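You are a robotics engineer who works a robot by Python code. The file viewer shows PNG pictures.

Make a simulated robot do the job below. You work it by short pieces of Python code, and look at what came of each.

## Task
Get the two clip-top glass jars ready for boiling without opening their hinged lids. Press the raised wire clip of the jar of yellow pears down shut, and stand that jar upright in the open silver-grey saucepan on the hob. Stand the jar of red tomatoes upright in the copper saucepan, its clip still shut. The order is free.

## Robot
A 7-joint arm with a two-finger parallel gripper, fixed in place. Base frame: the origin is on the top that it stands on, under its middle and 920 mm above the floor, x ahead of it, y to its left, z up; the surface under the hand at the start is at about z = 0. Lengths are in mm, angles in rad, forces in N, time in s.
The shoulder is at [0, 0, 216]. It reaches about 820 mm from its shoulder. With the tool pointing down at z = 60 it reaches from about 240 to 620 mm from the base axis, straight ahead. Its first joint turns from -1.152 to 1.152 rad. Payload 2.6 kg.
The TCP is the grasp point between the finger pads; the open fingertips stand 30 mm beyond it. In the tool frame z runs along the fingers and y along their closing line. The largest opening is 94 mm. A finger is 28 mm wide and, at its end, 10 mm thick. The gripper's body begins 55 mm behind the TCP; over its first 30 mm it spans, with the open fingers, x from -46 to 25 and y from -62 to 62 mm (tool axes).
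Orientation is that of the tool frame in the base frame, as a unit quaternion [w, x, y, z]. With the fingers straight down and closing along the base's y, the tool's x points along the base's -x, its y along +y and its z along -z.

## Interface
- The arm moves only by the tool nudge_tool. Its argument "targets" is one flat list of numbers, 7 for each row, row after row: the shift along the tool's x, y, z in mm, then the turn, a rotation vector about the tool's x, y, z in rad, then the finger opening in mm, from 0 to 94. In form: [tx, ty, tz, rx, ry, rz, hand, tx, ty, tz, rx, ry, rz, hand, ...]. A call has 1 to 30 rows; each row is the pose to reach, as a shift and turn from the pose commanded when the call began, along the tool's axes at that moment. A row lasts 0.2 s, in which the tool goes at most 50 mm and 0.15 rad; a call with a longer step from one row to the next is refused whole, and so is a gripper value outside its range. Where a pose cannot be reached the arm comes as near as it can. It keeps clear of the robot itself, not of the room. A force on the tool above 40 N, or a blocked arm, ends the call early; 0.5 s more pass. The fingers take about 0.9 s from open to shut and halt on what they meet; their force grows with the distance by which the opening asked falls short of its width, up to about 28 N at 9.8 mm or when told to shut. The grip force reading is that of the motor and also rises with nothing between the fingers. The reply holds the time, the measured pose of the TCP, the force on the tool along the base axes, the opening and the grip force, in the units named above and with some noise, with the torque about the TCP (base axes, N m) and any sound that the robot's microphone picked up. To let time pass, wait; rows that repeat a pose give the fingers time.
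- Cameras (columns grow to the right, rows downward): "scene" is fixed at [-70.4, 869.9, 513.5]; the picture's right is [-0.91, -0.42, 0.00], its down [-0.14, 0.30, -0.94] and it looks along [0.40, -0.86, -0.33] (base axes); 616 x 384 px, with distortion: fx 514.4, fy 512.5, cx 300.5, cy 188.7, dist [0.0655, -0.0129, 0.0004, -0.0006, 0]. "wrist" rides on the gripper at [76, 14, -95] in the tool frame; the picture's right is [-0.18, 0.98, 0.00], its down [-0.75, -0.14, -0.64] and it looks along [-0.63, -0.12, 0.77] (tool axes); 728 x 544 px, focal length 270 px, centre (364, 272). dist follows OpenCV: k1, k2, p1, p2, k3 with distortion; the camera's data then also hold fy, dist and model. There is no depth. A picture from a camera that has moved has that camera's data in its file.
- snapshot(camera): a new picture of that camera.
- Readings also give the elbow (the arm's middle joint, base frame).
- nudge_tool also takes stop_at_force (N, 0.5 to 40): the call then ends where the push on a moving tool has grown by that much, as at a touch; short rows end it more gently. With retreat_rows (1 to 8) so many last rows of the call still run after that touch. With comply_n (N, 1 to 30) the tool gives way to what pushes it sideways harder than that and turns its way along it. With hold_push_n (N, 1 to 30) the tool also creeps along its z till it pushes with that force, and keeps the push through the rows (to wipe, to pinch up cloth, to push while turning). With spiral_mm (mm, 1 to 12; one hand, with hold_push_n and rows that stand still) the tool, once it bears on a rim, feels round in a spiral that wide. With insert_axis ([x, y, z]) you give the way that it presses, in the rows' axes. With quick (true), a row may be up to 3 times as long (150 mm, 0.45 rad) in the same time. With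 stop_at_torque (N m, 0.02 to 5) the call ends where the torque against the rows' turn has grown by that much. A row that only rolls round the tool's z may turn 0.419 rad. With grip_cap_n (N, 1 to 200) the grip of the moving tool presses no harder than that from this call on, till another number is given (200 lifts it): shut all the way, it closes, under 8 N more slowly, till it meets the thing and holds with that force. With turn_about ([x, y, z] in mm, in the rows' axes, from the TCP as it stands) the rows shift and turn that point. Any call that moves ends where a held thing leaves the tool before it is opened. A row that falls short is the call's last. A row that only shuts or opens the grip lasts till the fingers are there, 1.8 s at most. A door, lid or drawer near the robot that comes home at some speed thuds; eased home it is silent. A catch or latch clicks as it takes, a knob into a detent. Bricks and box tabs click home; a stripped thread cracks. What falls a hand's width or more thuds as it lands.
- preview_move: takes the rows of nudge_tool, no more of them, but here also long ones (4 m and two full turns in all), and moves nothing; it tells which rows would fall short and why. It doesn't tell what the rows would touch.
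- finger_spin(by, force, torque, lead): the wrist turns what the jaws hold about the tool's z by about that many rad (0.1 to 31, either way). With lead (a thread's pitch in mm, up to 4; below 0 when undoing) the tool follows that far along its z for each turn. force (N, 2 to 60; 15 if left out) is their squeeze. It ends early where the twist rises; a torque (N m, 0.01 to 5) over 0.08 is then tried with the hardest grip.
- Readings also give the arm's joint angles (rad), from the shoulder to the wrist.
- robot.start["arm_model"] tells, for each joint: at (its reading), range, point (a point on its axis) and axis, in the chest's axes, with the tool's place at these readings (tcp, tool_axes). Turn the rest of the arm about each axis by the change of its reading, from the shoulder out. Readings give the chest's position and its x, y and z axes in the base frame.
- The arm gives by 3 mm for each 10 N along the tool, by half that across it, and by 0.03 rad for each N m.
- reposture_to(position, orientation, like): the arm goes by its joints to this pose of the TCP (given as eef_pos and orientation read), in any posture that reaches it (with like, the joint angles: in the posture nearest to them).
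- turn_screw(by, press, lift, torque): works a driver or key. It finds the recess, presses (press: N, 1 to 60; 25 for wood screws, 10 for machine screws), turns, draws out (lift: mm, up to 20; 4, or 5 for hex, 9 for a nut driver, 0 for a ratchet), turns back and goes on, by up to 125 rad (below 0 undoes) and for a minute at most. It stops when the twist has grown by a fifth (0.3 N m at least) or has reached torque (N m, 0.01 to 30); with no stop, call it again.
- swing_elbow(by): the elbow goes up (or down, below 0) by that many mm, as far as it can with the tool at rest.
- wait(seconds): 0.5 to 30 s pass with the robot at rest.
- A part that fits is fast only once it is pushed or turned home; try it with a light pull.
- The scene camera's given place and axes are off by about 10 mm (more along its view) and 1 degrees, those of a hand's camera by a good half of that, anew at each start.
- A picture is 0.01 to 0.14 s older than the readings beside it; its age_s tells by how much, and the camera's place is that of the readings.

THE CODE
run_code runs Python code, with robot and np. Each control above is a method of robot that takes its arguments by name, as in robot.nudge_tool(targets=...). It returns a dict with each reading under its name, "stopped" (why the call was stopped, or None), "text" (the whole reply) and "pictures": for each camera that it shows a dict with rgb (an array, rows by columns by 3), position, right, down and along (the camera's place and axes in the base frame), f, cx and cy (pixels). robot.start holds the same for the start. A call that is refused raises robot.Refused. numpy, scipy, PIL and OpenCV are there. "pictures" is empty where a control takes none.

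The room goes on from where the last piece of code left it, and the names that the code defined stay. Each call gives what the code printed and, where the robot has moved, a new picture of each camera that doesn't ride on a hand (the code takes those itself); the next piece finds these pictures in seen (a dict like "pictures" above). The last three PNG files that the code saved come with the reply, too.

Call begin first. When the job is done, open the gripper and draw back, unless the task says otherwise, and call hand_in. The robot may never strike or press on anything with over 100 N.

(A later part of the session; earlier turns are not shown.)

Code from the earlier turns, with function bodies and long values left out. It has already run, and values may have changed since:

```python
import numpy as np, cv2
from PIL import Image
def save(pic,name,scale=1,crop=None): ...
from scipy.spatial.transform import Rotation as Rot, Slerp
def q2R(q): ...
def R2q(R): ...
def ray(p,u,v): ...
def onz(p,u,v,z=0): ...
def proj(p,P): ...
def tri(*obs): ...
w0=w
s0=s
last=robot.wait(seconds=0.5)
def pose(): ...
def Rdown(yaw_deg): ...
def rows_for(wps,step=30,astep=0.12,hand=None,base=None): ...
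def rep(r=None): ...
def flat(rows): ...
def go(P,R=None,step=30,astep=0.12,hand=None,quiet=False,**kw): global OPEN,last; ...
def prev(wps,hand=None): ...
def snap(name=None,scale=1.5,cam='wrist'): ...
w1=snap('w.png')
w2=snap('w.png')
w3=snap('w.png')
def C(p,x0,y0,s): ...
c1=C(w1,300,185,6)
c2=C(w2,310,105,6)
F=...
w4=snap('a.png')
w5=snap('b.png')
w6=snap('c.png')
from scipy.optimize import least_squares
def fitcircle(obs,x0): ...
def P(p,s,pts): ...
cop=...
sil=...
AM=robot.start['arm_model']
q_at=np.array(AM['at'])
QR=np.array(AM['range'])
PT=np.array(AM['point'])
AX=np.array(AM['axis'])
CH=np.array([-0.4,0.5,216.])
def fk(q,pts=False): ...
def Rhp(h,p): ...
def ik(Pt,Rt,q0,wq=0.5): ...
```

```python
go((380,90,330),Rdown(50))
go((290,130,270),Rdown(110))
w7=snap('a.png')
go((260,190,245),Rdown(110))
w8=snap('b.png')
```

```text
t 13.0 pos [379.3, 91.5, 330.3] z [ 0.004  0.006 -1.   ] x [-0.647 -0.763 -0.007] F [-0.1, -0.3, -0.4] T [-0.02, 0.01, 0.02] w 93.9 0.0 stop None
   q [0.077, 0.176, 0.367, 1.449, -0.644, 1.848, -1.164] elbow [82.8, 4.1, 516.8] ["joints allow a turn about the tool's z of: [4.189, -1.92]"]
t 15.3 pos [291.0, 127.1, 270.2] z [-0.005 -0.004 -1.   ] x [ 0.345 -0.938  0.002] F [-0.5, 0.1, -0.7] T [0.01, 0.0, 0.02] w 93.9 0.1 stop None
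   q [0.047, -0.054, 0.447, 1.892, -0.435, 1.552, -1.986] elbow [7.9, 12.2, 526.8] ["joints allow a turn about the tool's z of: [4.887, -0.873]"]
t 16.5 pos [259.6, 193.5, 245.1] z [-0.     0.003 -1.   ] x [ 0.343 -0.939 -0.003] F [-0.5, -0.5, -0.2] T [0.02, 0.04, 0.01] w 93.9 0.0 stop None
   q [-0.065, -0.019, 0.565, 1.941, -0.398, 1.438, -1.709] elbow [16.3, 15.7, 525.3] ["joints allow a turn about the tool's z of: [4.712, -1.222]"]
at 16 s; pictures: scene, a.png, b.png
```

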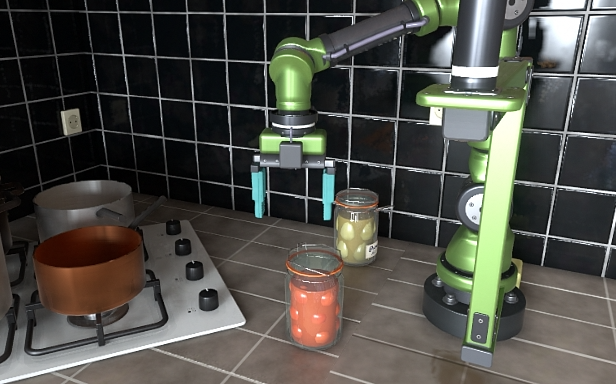

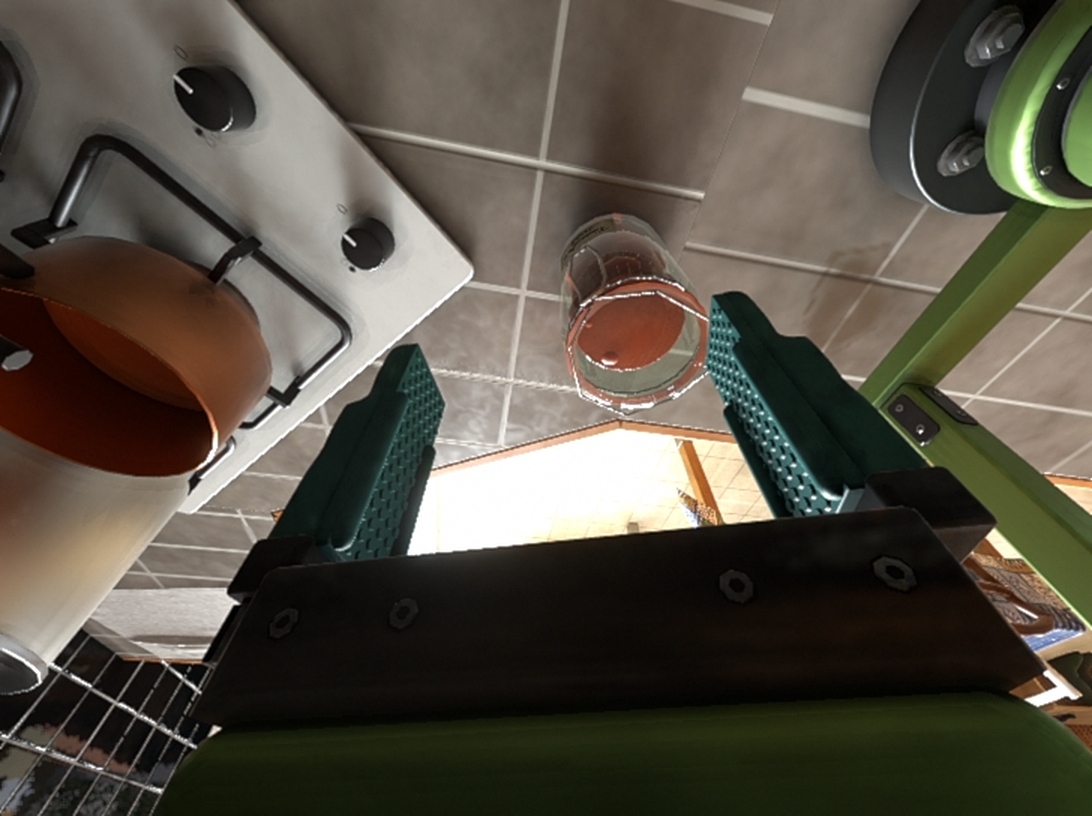

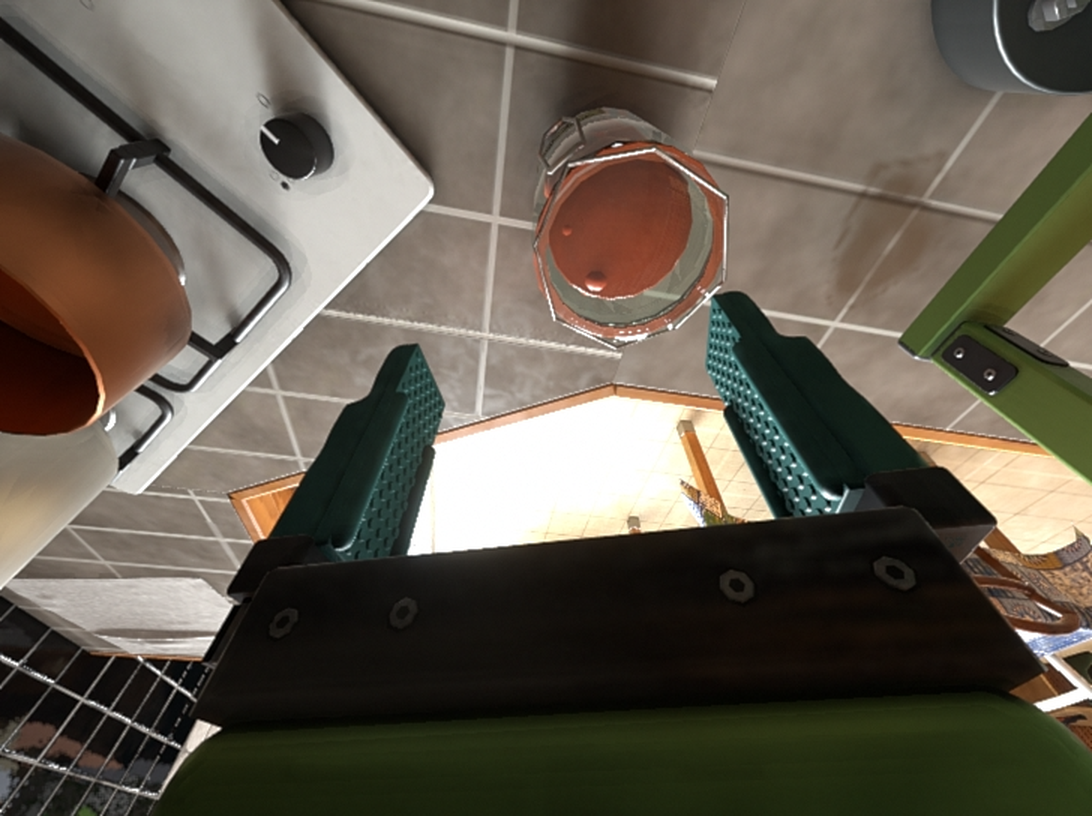

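```python
save(w8,'a.png',6,(340,60,500,245))
go((330,130,190),Rdown(125))
w9=snap('b.png')
save(w9,'c.png',5,(290,170,480,360))
```

```text
t 17.7 pos [331.3, 127.5, 189.8] z [-0.006  0.001 -1.   ] x [ 0.567 -0.824 -0.004] F [-0.2, 0.1, -0.2] T [0.03, -0.04, -0.02] w 93.9 0.1 stop None
   q [0.051, 0.161, 0.459, 1.944, -0.424, 1.246, -2.079] elbow [75.2, 7.6, 518.3] ["joints allow a turn about the tool's z of: [5.061, -1.396]"]
at 18 s; pictures: scene, a.png, b.png, c.png
```

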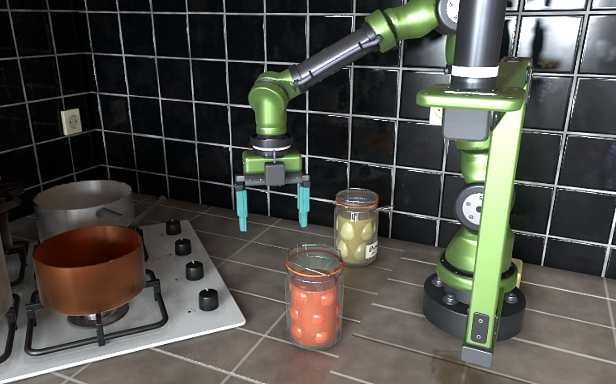

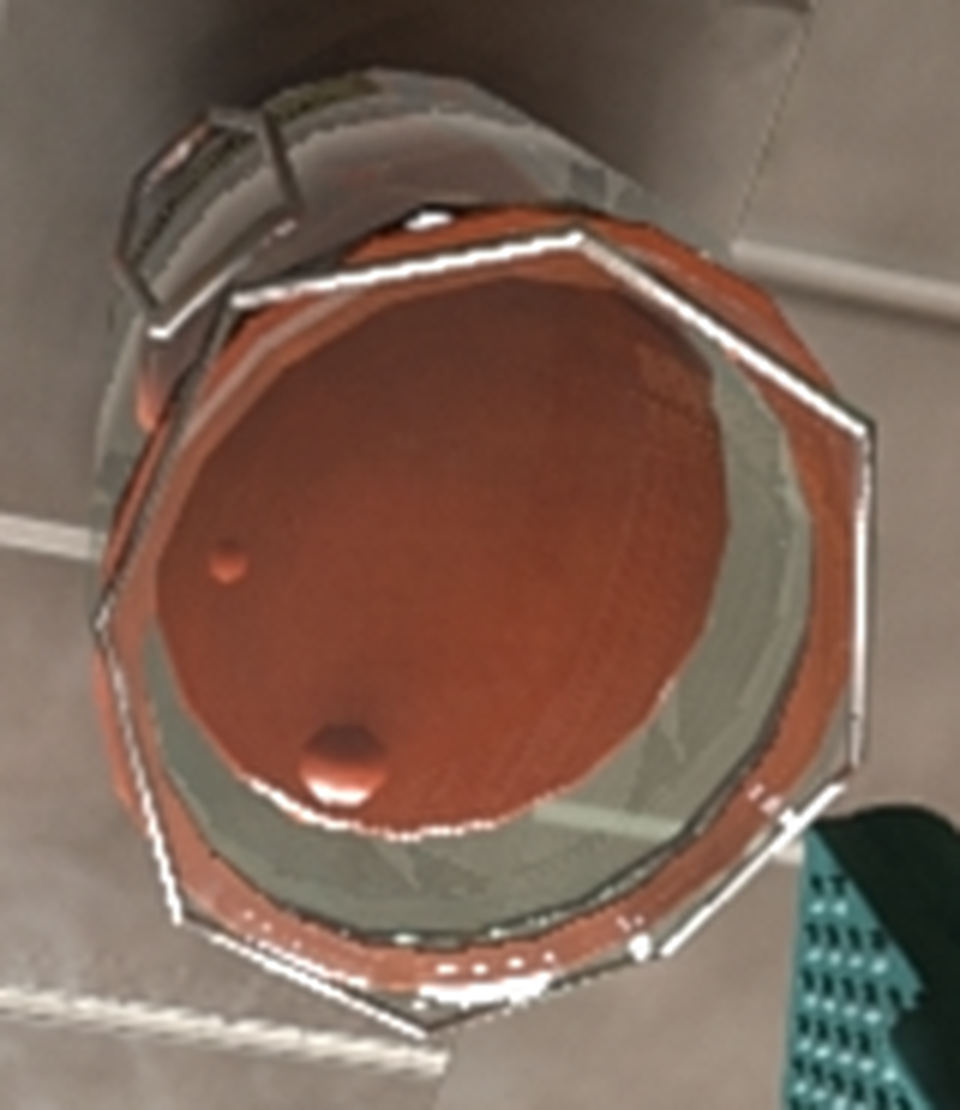

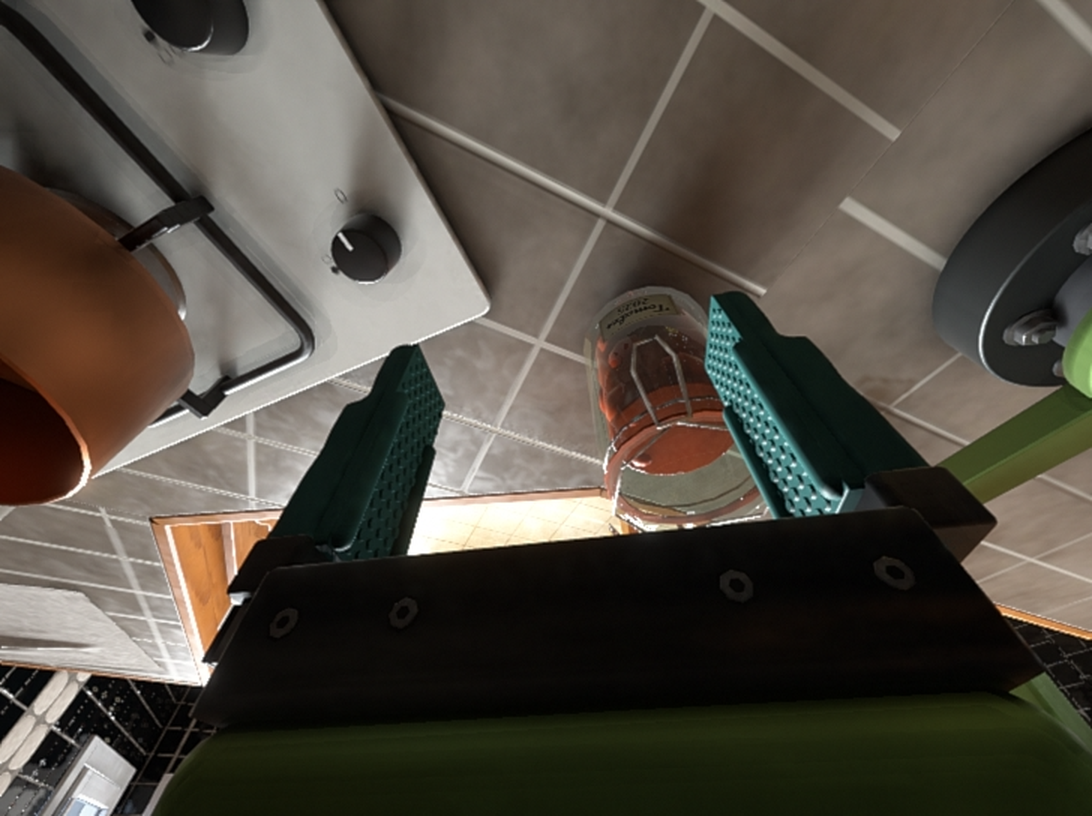

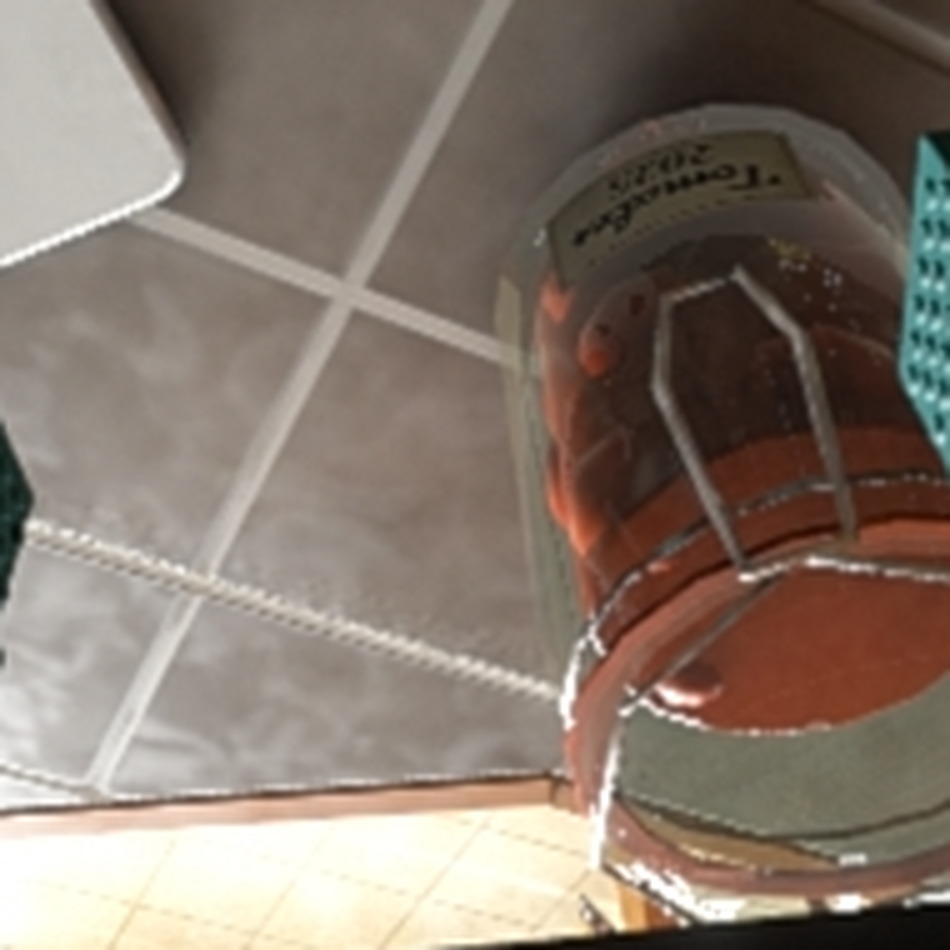

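```python
go((300,100,280),Rdown(60))
w10=snap()
go((250,200,280),Rdown(20))
w11=snap('a.png')
W=[w0,w1,w2,w3,w4,w5,w6,w7,w8,w9,w10,w11]
def rect(p,c,half=30,res=0.5,z=0):
    g=np.arange(-half,half+1e-6,res);X,Y=np.meshgrid(g,g)
    Pw=np.stack([c[0]+X.ravel(),c[1]+Y.ravel(),np.full(X.size,z)],1)
    uv=proj(p,Pw).astype(np.float32).reshape(*X.shape,2)
    ok=((Pw-p['position'])@p['along']>0).all()
    im=cv2.remap(np.ascontiguousarray(p['rgb']).astype(np.uint8),uv[...,0],uv[...,1],cv2.INTER_CUBIC)
    return im if ok else im*0
GP=[(309,9),(309,-95),(309,112),(309,216),(309,320),(519,9),(519,-97),(179,9),(179,112),(179,216),(179,-95),(309,-200),(519,-200),(50,216)]
rows=[np.hstack([np.pad(rect(p,c,25,0.625),((1,1),(1,1),(0,0))) for c in GP]) for p in W+[s0]]
Image.fromarray(np.vstack(rows)).save('b.png')
```

```text
t 20.1 pos [298.5, 100.3, 280.5] z [ 0.01  -0.001 -1.   ] x [-0.498 -0.867 -0.004] F [-0.3, -0.1, 0.6] T [-0.03, 0.0, -0.01] w 93.9 0.1 stop None
   q [0.08, -0.08, 0.384, 1.883, -0.442, 1.578, -1.218] elbow [0.7, 7.7, 527.3] ["joints allow a turn about the tool's z of: [4.189, -1.745]"]
t 21.7 pos [249.3, 199.9, 279.7] z [-0.003 -0.005 -1.   ] x [-0.94  -0.341  0.005] F [0.7, 0.4, -0.4] T [0.0, 0.02, 0.02] w 93.9 0.1 stop None
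   q [-0.049, -0.059, 0.606, 1.864, -0.44, 1.59, -0.173] elbow [2.4, 16.0, 531.8] ["joints allow a turn about the tool's z of: [3.142, -2.793]"]
at 22 s; pictures: scene, a.png, b.png
```

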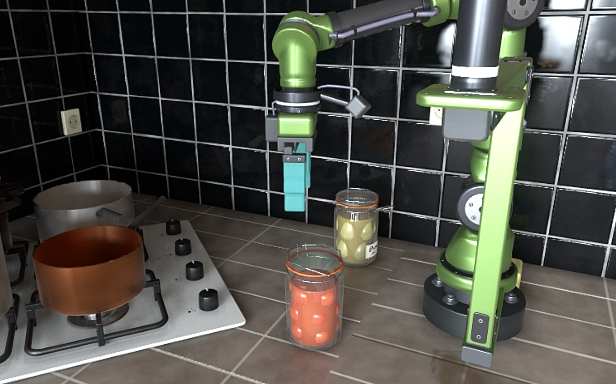

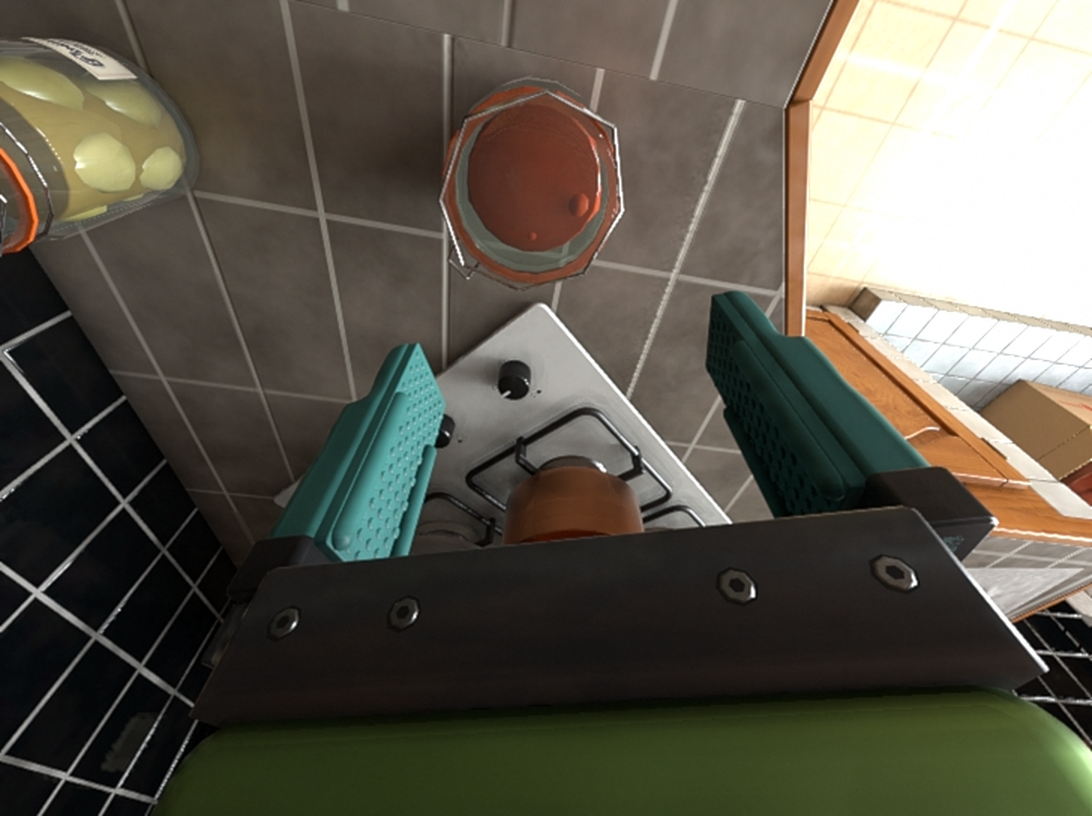

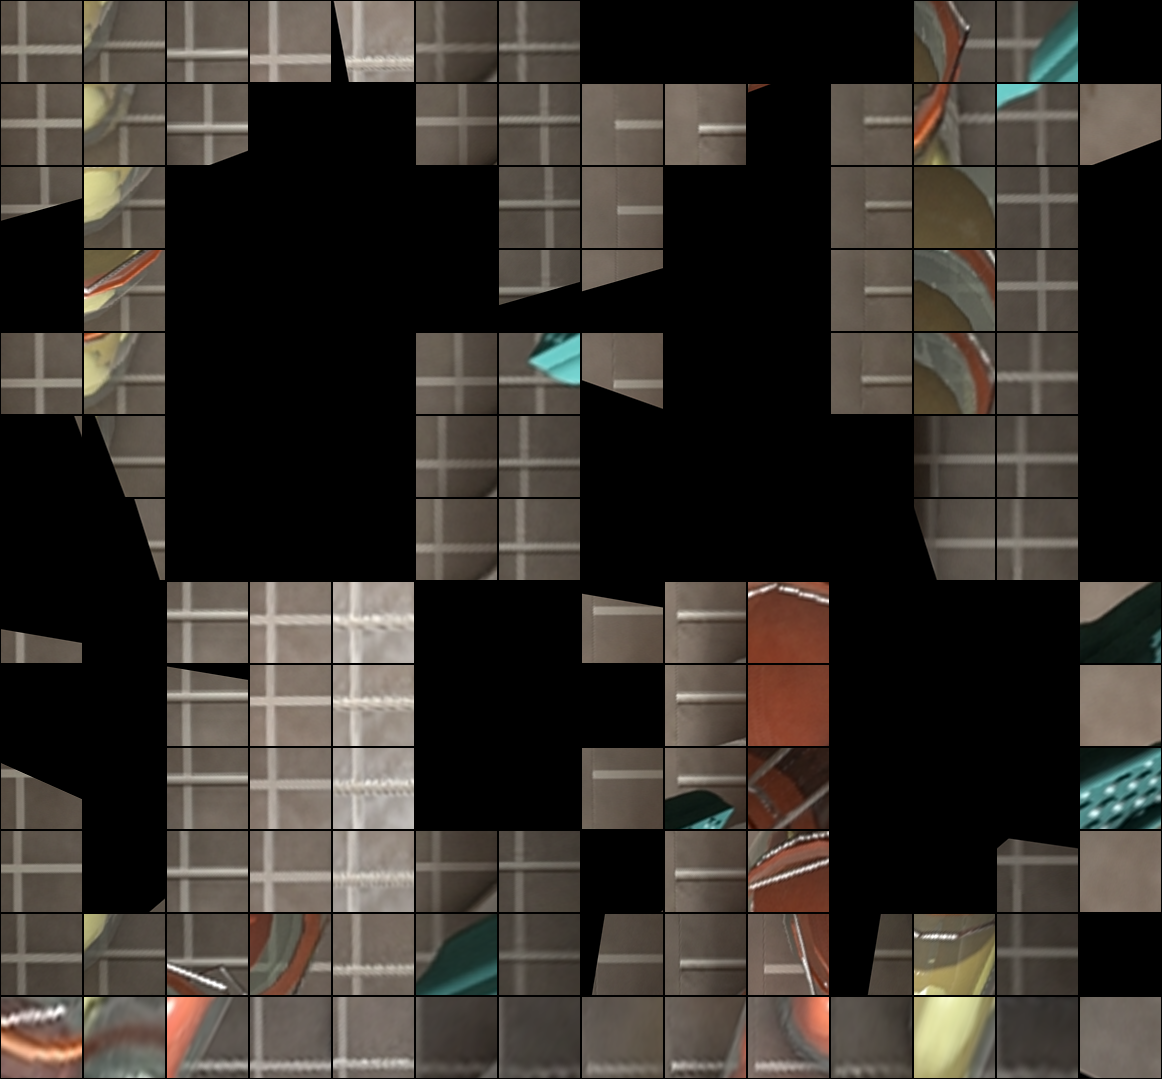

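```python
from scipy.ndimage import gaussian_filter1d as gf
def peak(v):
    v=gf(v,3)-gf(v,14);i=int(np.argmax(v[4:-4]))+4;a,b,c=v[i-1:i+2];return i+0.5*(a-c)/(a-2*b+c)
def cross(p,c):
    g=rect(p,c,22,0.5).astype(float).mean(2)
    return np.array([c[0]-22+0.5*peak(np.median(g,0)),c[1]-22+0.5*peak(np.median(g,1)),0])
def tend(p,c):
    g=rect(p,c,22,0.5).astype(float).mean(2)
    j=peak(g[:,55:].mean(1));jj=int(round(j))
    prof=g[jj-2:jj+3].mean(0)-0.5*(g[jj-11:jj-8].mean(0)+g[jj+9:jj+12].mean(0))
    d=gf(prof,2,order=1);i=int(np.argmax(d))
    return np.array([c[0]-22+0.5*i,c[1]-22+0.5*j,0])
val={0:[0,2,3,4,5,6],1:[0,2,5,6],2:[6,12],3:[12],4:[0,5,12],5:[5,6,12],6:[5,6,12],7:[2,3,4],8:[2,3,4],9:[2,3,4],10:[0,2,3,4,5,6,12],11:[0,6,12]}
valT={1:[7,8,10],2:[7,10],3:[10],4:[10],7:[8],8:[8],9:[7],10:[8],11:[7,8]}
OBS=[]
for D,fn in((val,cross),(valT,tend)):
    for i,l in D.items():
        for k in l:
            X=fn(W[i],GP[k]);u,v=proj(W[i],X)[0];OBS.append((W[i],'g%d'%k,u,v))
for k,l in F.items():
    for p,u,v in l: OBS.append((p,k,u,v))
def Rc(p): return np.stack([p['right'],p['down'],p['along']],1)
def cor(p,x):
    R=Rc(p);R2=R@Rot.from_rotvec(x[3:6]).as_matrix();q=dict(p)
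    q['position']=p['position']+R@x[:3];q['right'],q['down'],q['along']=R2.T;q['f']=p['f']*(1+x[6]);return q
def bundle(OBS,verbose=True):
    names=sorted({o[1] for o in OBS});X0=[]
    for n in names:
        ob=[(p,u,v) for p,k,u,v in OBS if k==n]
        X0.append(tri(*ob)[0] if n[0]!='g' else onz(*ob[0]))
    def res(x):
        X=x[8:].reshape(-1,3);r=[]
        for p,k,u,v in OBS: r+=list(proj(cor(p,x),X[names.index(k)])[0]-[u,v])
        for i,n in enumerate(names):
            if n[0]=='g': r.append((X[i,2]-x[7])*5)
        return np.r_[r,x[:3]/8,x[3:6]/0.02,x[6]/0.005,x[7]/2]
    r=least_squares(res,np.r_[np.zeros(8),np.ravel(X0)],loss='soft_l1',x_scale='jac')
    e=r.fun[:2*len(OBS)].reshape(-1,2)
    if verbose:
        print(r.x[:8],'rms',np.sqrt((e**2).mean()),'max',np.abs(e).max())
        cov=np.linalg.inv(r.jac.T@r.jac);print('sd',np.sqrt(np.diag(cov))[:8]*np.sqrt((e**2).mean()))
        for n,X in zip(names,r.x[8:].reshape(-1,3)): print(n,X)
    return r.x[:8]
CAL=bundle(OBS)
```

```text
[-5.615 -3.33   5.035 -0.011 -0.001 -0.003  0.001  0.206] rms 0.405124656554029 max 1.3121929301836985
sd [0.379 0.668 0.812 0.001 0.001 0.001 0.001 0.796]
g0 [301.697   7.241   0.201]
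g10 [169.099 -98.011   0.212]
g12 [ 510.769 -203.504    0.213]
g2 [301.853 110.77    0.197]
g3 [302.225 216.996   0.202]
g4 [302.064 319.916   0.205]
g5 [511.583   6.474   0.21 ]
g6 [511.463 -99.601   0.215]
g7 [169.518   7.625   0.213]
g8 [169.231 111.298   0.196]
inA [ 237.56  -108.476  129.318]
inB [ 234.154 -122.227  129.22 ]
midA [198.396 -96.628 137.355]
midB [ 194.877 -118.072  138.868]
obot [ 252.501 -163.083  152.857]
oleft [ 213.412 -111.824  145.042]
ort [300.619 -97.934 152.466]
otop [270.629 -76.99  151.022]
pivA [ 216.063 -102.202  129.161]
tipA [180.463 -98.25  143.421]
tipB [ 177.963 -110.374  143.787]
at 22 s; pictures: none, as the robot has not moved
```

```python
from PIL import ImageDraw
def K(p): return cor(p,CAL) if 'dist' not in p else p
def overlay(p,curves,name,scale=4,crop=None,corr=True):
    pk=K(p) if corr else p
    crop=crop or (0,0,p['rgb'].shape[1],p['rgb'].shape[0])
    im=Image.fromarray(np.ascontiguousarray(p['rgb'][crop[1]:crop[3],crop[0]:crop[2]]).astype(np.uint8));im=im.resize((int(im.width*scale),int(im.height*scale)),Image.LANCZOS)
    d=ImageDraw.Draw(im)
    for c in curves:
        uv=(proj(pk,np.array(c,float))-crop[:2]+.5)*scale-.5
        for a in uv: d.ellipse([a[0]-1,a[1]-1,a[0]+1,a[1]+1],fill=(0,255,255) )
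    if name: im.save(name)
    return im
def circ(c,z,r,n=60):
    a=np.linspace(0,2*np.pi,n,endpoint=False);return np.stack([c[0]+r*np.cos(a),c[1]+r*np.sin(a),np.full(n,z)],1)
def seg(a,b,n=10): return np.linspace(a,b,n)
def kk(o): return [(K(p),u,v) for p,u,v in o]
# octagons
c8=C(w8,340,60,6);c11=lambda X,Y:(w11,(X+.5)/1.5-.5,(Y+.5)/1.5-.5);c9=C(w9,290,170,5)
T=dict(v1=[c8(580,238),c11(444,200)],v2=[c8(868,430),c11(463,120)],v0=[c8(232,300),c11(467,272)],v7=[c8(100,625),c11(525,288)],v6=[c8(180,915),c11(585,273)],v5=[c8(425,1032),c11(622,207)],v3=[c8(855,770),c11(548,93)])
for k,v in T.items(): print(k,tri(*kk(v)))
save(w11,'a.png',6,(280,40,430,205))
p_,R_=pose()
fing=[[p_+R_@np.array(v) for v in seg((x,y,30),(x,y,-50),20)] for x in(-14,14) for y in(-47,47)]+[[p_+R_@np.array(v) for v in seg((-14,y,30),(14,y,30),10)] for y in(-47,47,-57,57)]
overlay(w11,fing,'b.png',3,(170,170,630,400))
PC=np.array([261.3,-120.0])
im=[overlay(p,[circ(PC,0,44),circ(PC,140,44),circ(PC,115,44)],None,sc,cr) for p,sc,cr in((w1,6,(300,185,430,315)),(w2,4.5,(330,105,500,278)))]
Image.fromarray(np.hstack([np.array(i)[:778] for i in im])).save('c.png')
```

```text
v1 (array([232.148, 139.077, 146.314]), [1.5, 1.5])
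v2 (array([197.683, 148.981, 150.   ]), [0.4, 0.4])
v0 (array([265.593, 150.88 , 148.173]), [2.9, 2.9])
v7 (array([272.982, 185.174, 141.861]), [1.4, 1.4])
v6 (array([257.303, 217.623, 145.832]), [0.8, 0.8])
v5 (array([221.316, 228.829, 145.904]), [0.3, 0.3])
v3 (array([182.223, 184.106, 148.639]), [0.8, 0.8])
at 22 s; pictures: a.png, b.png, c.png
```

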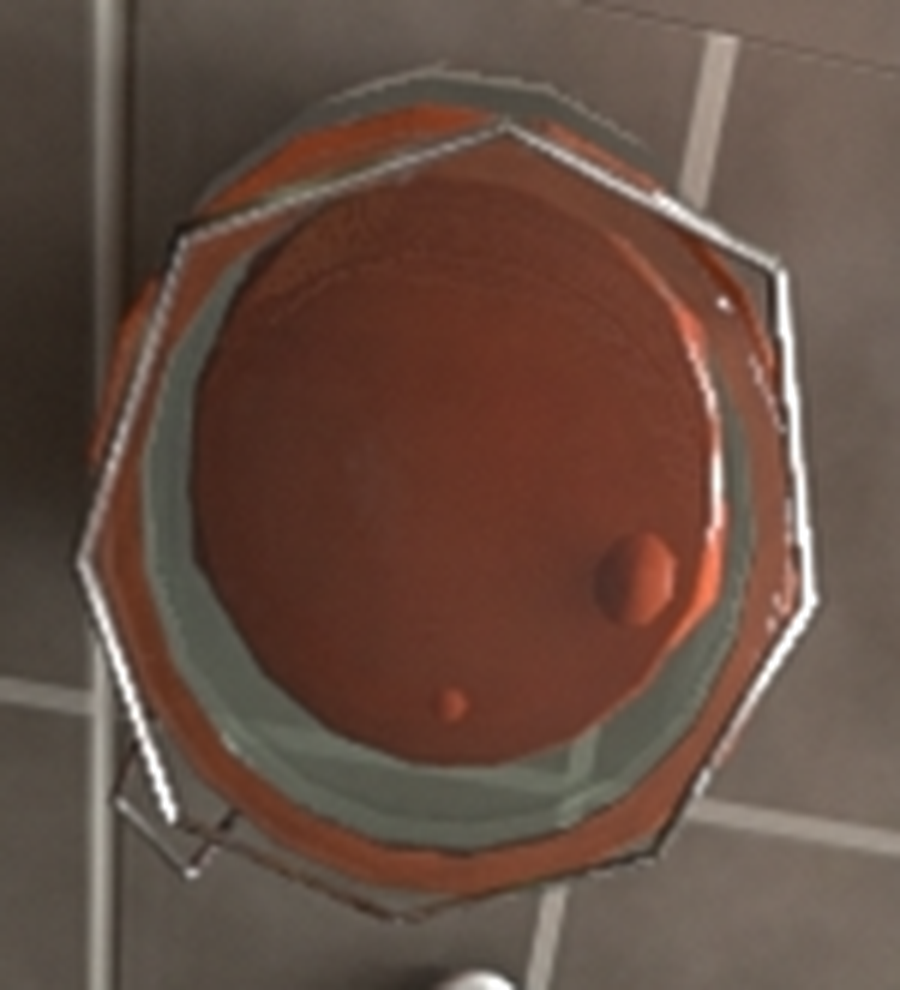

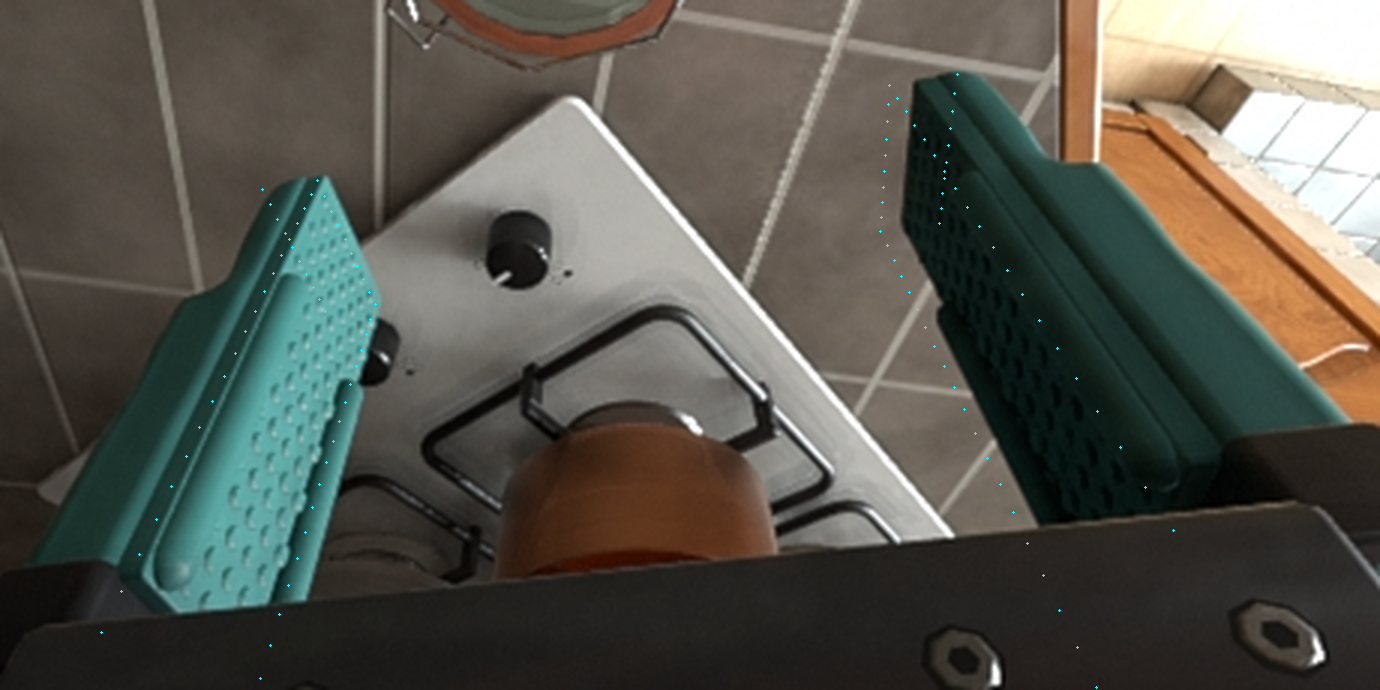

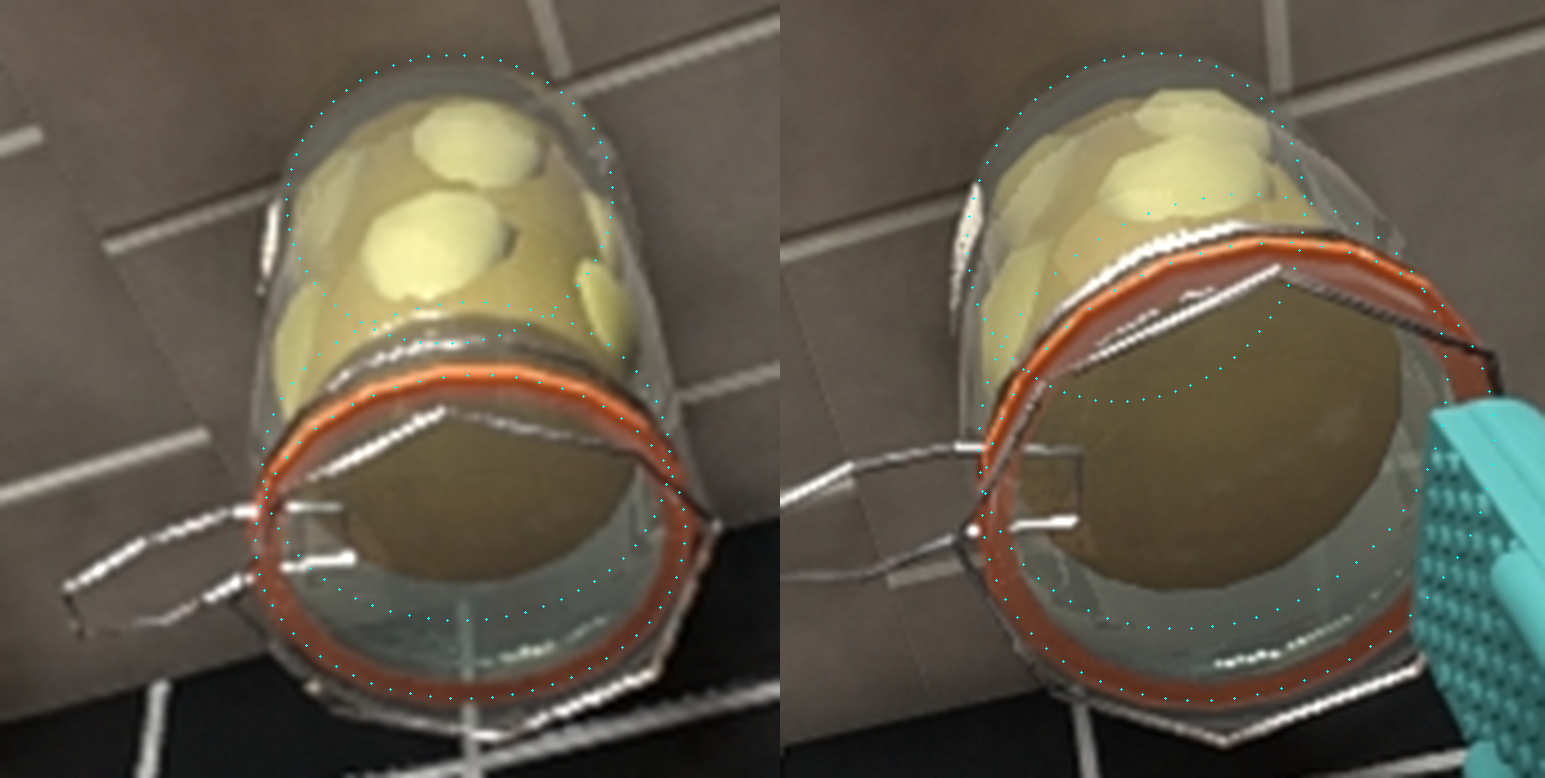

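```python
def snap(name=None,scale=1.5,cam='wrist'):
    global last
    r=robot.snapshot(camera=cam);p=r['pictures'][cam];p['tcp']=np.array(r['eef_pos']);p['Rt']=q2R(r['orientation']);last=r
    if name: save(p,name,scale)
    return p
print(last['eef_pos'])
for i in range(4):
    p=snap();print(p['tcp'],p['Rt'].T@(p['position']-p['tcp']),p['Rt'].T@p['along'],p['Rt'].T@p['right'])
w12=p
p_,R_=p['tcp'],p['Rt']
fing=[[p_+R_@np.array(v) for v in seg((x,y,30),(x,y,-50),20)] for x in(-14,14) for y in(-47,47)]+[[p_+R_@np.array(v) for v in seg((-14,y,30),(14,y,30),10)] for y in(-47,47,-57,57)]
overlay(p,fing,'b.png',3,(170,170,630,400))
def toolray(p,u,v):
    o,d=ray(K(p),u,v);return p['Rt'].T@(o-p['tcp']),p['Rt'].T@d
cc=C(p,170,170,3)
for nm,(X,Y) in dict(L1=(327,178),L2=(381,299),R1=(915,82),R2=(902,224)).items():
    o,d=toolray(*cc(X,Y));print(nm,o+d*(30-o[2])/d[2])
for nm,(X,Y) in dict(s1=(283,622),s2=(404,612),s3=(737,586),s4=(894,573)).items():
    o,d=toolray(p,(X+.5)/1.5-.5,(Y+.5)/1.5-.5);print(nm,o+d*(25-o[0])/d[0])
```

```text
[249.3, 199.9, 279.7]
Traceback (most recent call last):
  File "code15", line 9, in <module>
    p=snap();print(p['tcp'],p['Rt'].T@(p['position']-p['tcp']),p['Rt'].T@p['along'],p['Rt'].T@p['right'])
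  File "code15", line 4, in snap
    r=robot.snapshot(camera=cam);p=r['pictures'][cam];p['tcp']=np.array(r['eef_pos']);p['Rt']=q2R(r['orientation']);last=r
                                                                        ~^^^^^^^^^^^
KeyError: 'eef_pos'
at 22 s; pictures: none, as the robot has not moved
```

```python
def snap(name=None,scale=1.5,cam='wrist'):
    global last
    last=robot.wait(seconds=0.5)
    r=robot.snapshot(camera=cam);p=r['pictures'][cam];p['tcp']=np.array(last['eef_pos']);p['Rt']=q2R(last['orientation'])
    if name: save(p,name,scale)
    return p
for i in range(4):
    p=snap();print(p['tcp'],p['Rt'].T@(p['position']-p['tcp']),p['Rt'].T@p['along'],p['Rt'].T@p['right'])
w12=p
p_,R_=p['tcp'],p['Rt']
fing=[[p_+R_@np.array(v) for v in seg((x,y,30),(x,y,-50),20)] for x in(-14,14) for y in(-47,47)]+[[p_+R_@np.array(v) for v in seg((-14,y,30),(14,y,30),10)] for y in(-47,47,-57,57)]
overlay(p,fing,'b.png',3,(170,170,630,400))
def toolray(p,u,v):
    o,d=ray(K(p),u,v);return p['Rt'].T@(o-p['tcp']),p['Rt'].T@d
cc=C(p,170,170,3)
for nm,(X,Y) in dict(L1=(327,178),L2=(381,299),R1=(915,82),R2=(902,224)).items():
    o,d=toolray(*cc(X,Y));print(nm,o+d*(30-o[2])/d[2])
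for nm,(X,Y) in dict(s1=(283,622),s2=(404,612),s3=(737,586),s4=(894,573)).items():
    o,d=toolray(p,(X+.5)/1.5-.5,(Y+.5)/1.5-.5);print(nm,o+d*(25-o[0])/d[0])
```

```text
[249.4 199.6 279.7] [ 76.843  16.29  -94.205] [-0.631 -0.116  0.767] [-0.184  0.983 -0.002]
[249.4 199.5 279.7] [ 76.81   16.476 -94.199] [-0.631 -0.117  0.767] [-0.183  0.983 -0.   ]
[249.4 199.5 279.7] [ 76.81   16.476 -94.199] [-0.631 -0.117  0.767] [-0.183  0.983 -0.   ]
[249.4 199.5 279.7] [ 76.81   16.476 -94.199] [-0.631 -0.117  0.767] [-0.183  0.983 -0.   ]
L1 [ 13.857 -45.146  30.   ]
L2 [-13.254 -45.246  30.   ]
R1 [13.78  51.179 30.   ]
R2 [-13.253  51.07   30.   ]
s1 [ 25.    -36.497 -64.511]
s2 [ 25.    -18.423 -64.478]
s3 [ 25.     24.915 -64.582]
s4 [ 25.     42.64  -64.539]
at 24 s; pictures: scene, b.png
```

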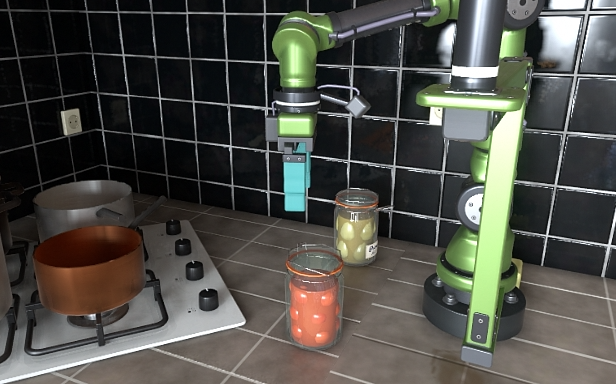

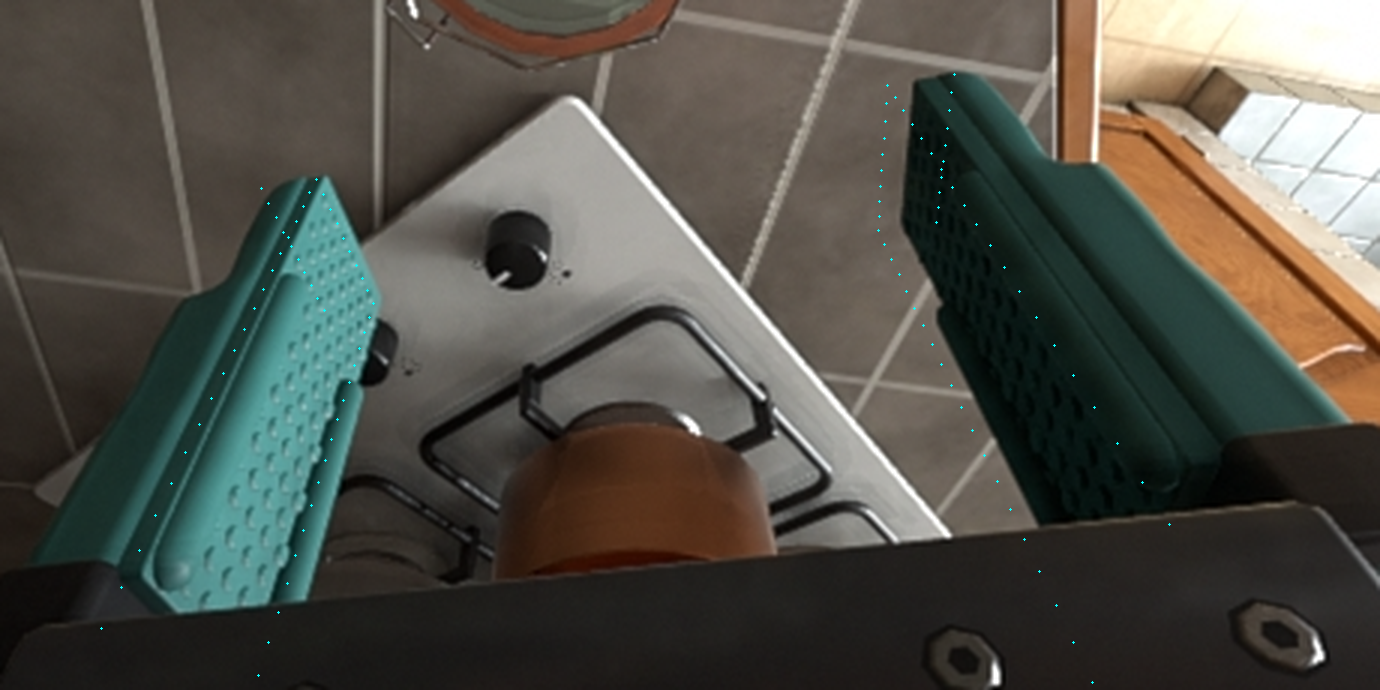

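```python
Rm=w12['Rt'].T@Rc(w12); u_,_,vt_=np.linalg.svd(Rm);Rm=u_@vt_
tm=np.array([76.3,13.5,-94.3])
def campose(p):
    u_,_,vt_=np.linalg.svd(Rc(p)@Rm.T);Rt=u_@vt_
    return p['position']-Rt@tm,Rt
def snap(name=None,scale=1.5,cam='wrist'):
    p=robot.snapshot(camera=cam)['pictures'][cam]
    if cam=='wrist': p['tcp'],p['Rt']=campose(p)
    if name: save(p,name,scale)
    return p
def pose():
    p=snap();return p['tcp'],p['Rt']
for p in W: p['tcp'],p['Rt']=campose(p);print(p['tcp'],p['Rt'][:,2])
def gasket_pts(p,c,z,r):
    # outer edge of the orange ring on the camera's side
    pk=K(p);im=p['rgb'].astype(np.float32);out=[]
    for a in np.linspace(0,2*np.pi,72,endpoint=False):
        rr=np.arange(r-8,r+8,.1);Pw=np.stack([c[0]+rr*np.cos(a),c[1]+rr*np.sin(a),np.full(len(rr),z)],1)
        uv=proj(pk,Pw).astype(np.float32);col=cv2.remap(im,uv[None,:,0].copy(),uv[None,:,1].copy(),cv2.INTER_LINEAR)[0]
        s=(col[:,0]-col[:,1])/(col.sum(1)+10)
        if s.max()<0.13: continue
        th=(s.max()+np.median(s[-15:]))/2
        if np.median(s[-15:])>0.07: continue
        i=np.where(s>th)[0].max();out.append((pk,*uv[i]))
    return out
def fitc(obs,x0):
    def res(x): return [np.linalg.norm(onz(p,u,v,x[2])[:2]-x[:2])-x[3] for p,u,v in obs]
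    r=least_squares(res,x0,loss='soft_l1',f_scale=0.5); return r.x,np.std(r.fun),len(obs)
print(fitc(sum([gasket_pts(p,(261,-120),140,45) for p in (w1,w2,w3,w4)],[]),[261,-120,140,45]))
print(fitc(sum([gasket_pts(p,(227,184),138,45) for p in (w7,w8,w10,w11,w12)],[]),[227,184,140,45]))
def sil(o,c):
    o,d=ray(K(o[0]),o[1],o[2]);n=np.array([-d[1],d[0]])/np.linalg.norm(d[:2]);t=((c-o[:2])@d[:2])/(d[:2]@d[:2]);return round((o[:2]-c)@n,1),round(o[2]+t*d[2])
for o in [c1(283,180),c1(251,430),c1(615,155),c1(680,395),c2(385,250),c2(360,540),c2(850,210),c2(948,325)]: print(sil(o,np.array([261.5,-120.3])))
save(w11,'a.png',6,(0,15,150,180));save(w10,'b.png',1.5)
```

```text
[358.651  39.855 358.095] [-0.    -0.001 -1.   ]
[301.296  18.195 301.116] [ 0.003 -0.001 -1.   ]
[224.525 -81.159 242.779] [ 0.002  0.005 -1.   ]
[ 244.641 -129.626  240.003] [-0.011  0.002 -1.   ]
[300.563 -57.766 329.777] [ 0.004 -0.004 -1.   ]
[480.349  38.723 378.5  ] [-0.001 -0.002 -1.   ]
[501.501  66.684 378.219] [ 0.001 -0.002 -1.   ]
[289.485 128.229 271.071] [-0.005 -0.003 -1.   ]
[258.506 193.684 244.93 ] [-0.002  0.003 -1.   ]
[329.815 127.01  189.907] [-0.004  0.002 -1.   ]
[296.843 100.593 281.097] [ 0.01  -0.002 -1.   ]
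[247.811 202.316 279.179] [-0.002 -0.007 -1.   ]
(array([ 261.524, -120.263,  139.808,   45.077]), np.float64(1.0979274338243692), 276)
(array([227.292, 182.835, 135.389,  45.603]), np.float64(1.328373148160869), 270)
(np.float64(-45.8), -6)
(np.float64(-47.4), 107)
(np.float64(46.0), -6)
(np.float64(48.2), 105)
(np.float64(-39.7), -69)
(np.float64(-47.6), 95)
(np.float64(46.0), 56)
(np.float64(45.5), 110)
at 24 s; pictures: a.png, b.png
```

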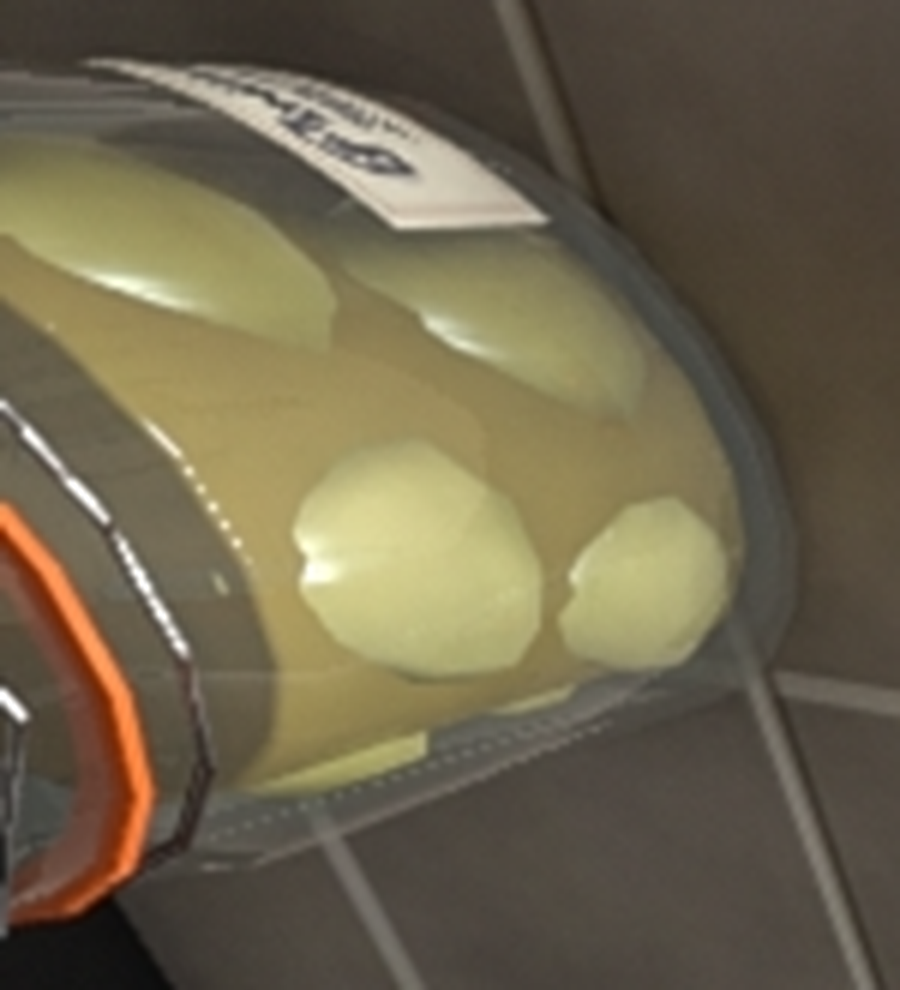

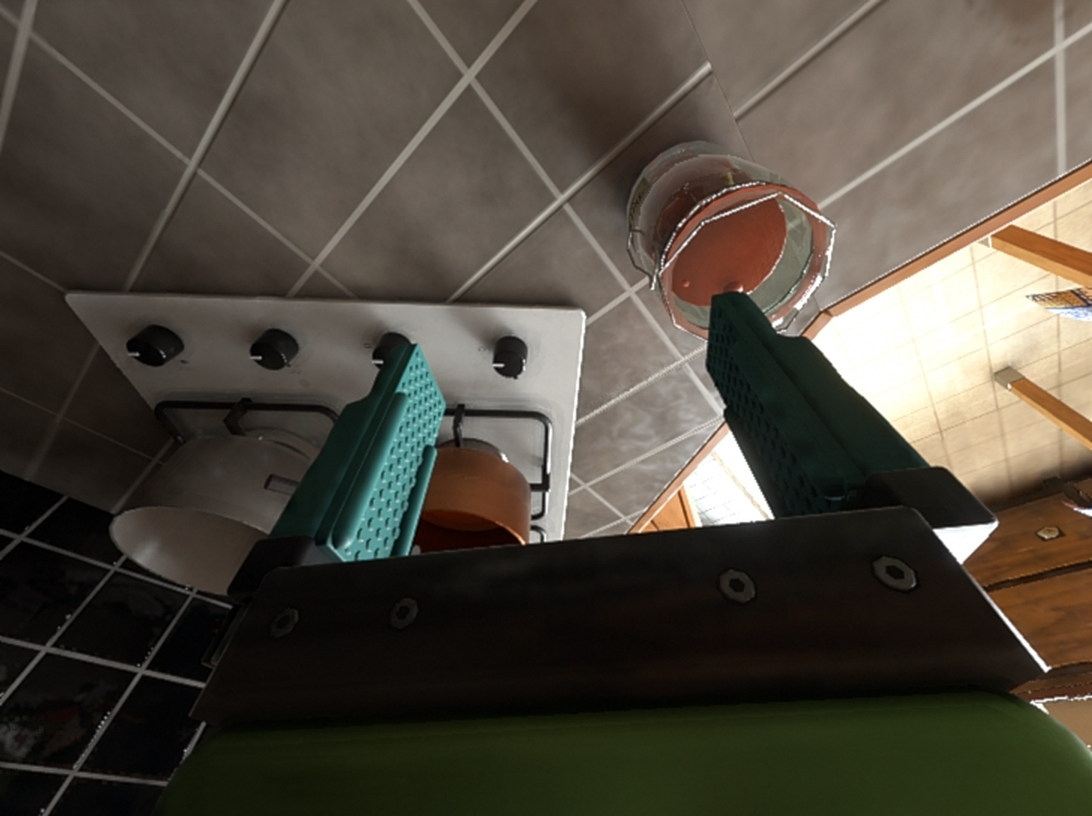

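```python
Z180=np.diag([-1.,-1,1])
def Rb(h,p): return Rhp(h,p)@Z180
PC=np.array([261.5,-120.3]);TC=np.array([227.3,182.8])
go((320,60,290),Rdown(-50),quiet=True)
go((300,0,270),Rdown(-101),quiet=True)
prev([((285,-25,230),Rb(-101,48)),((285,-25,135),Rb(-101,48))])
```

```text
3 every row is in reach
at 28 s; pictures: scene
```

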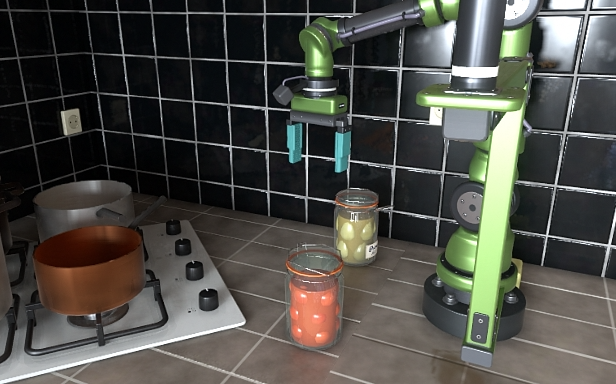

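```python
go((285,-25,230),Rb(-101,42))
w13=snap()
go((283,-28,135),Rb(-101,42),stop_at_force=5)
w14=snap('a.png')
save(w14,'b.png',5,(270,220,470,420))
```

```text
t 30.4 pos [284.6, -25.7, 227.9] z [-0.142 -0.729 -0.67 ] x [ 0.131  0.657 -0.742] F [0.2, -0.7, 0.0] T [-0.02, 0.01, -0.03] w 93.9 0.0 stop None
   q [0.209, 0.148, 0.62, 2.07, -1.337, 1.881, 1.843] elbow [70.8, -0.2, 519.3] ["joints allow a turn about the tool's z of: [1.047, -4.712]"]
t 34.6 pos [280.9, -29.7, 135.4] z [-0.145 -0.733 -0.665] x [ 0.123  0.653 -0.747] F [0.3, 0.4, -0.1] T [0.02, 0.0, 0.03] w 93.9 0.1 stop None
   q [0.166, 0.379, 0.593, 2.18, -1.365, 1.677, 2.204] elbow [135.1, -4.9, 497.1] ["joints allow a turn about the tool's z of: [0.698, -5.236]"]
at 35 s; pictures: scene, a.png, b.png
```

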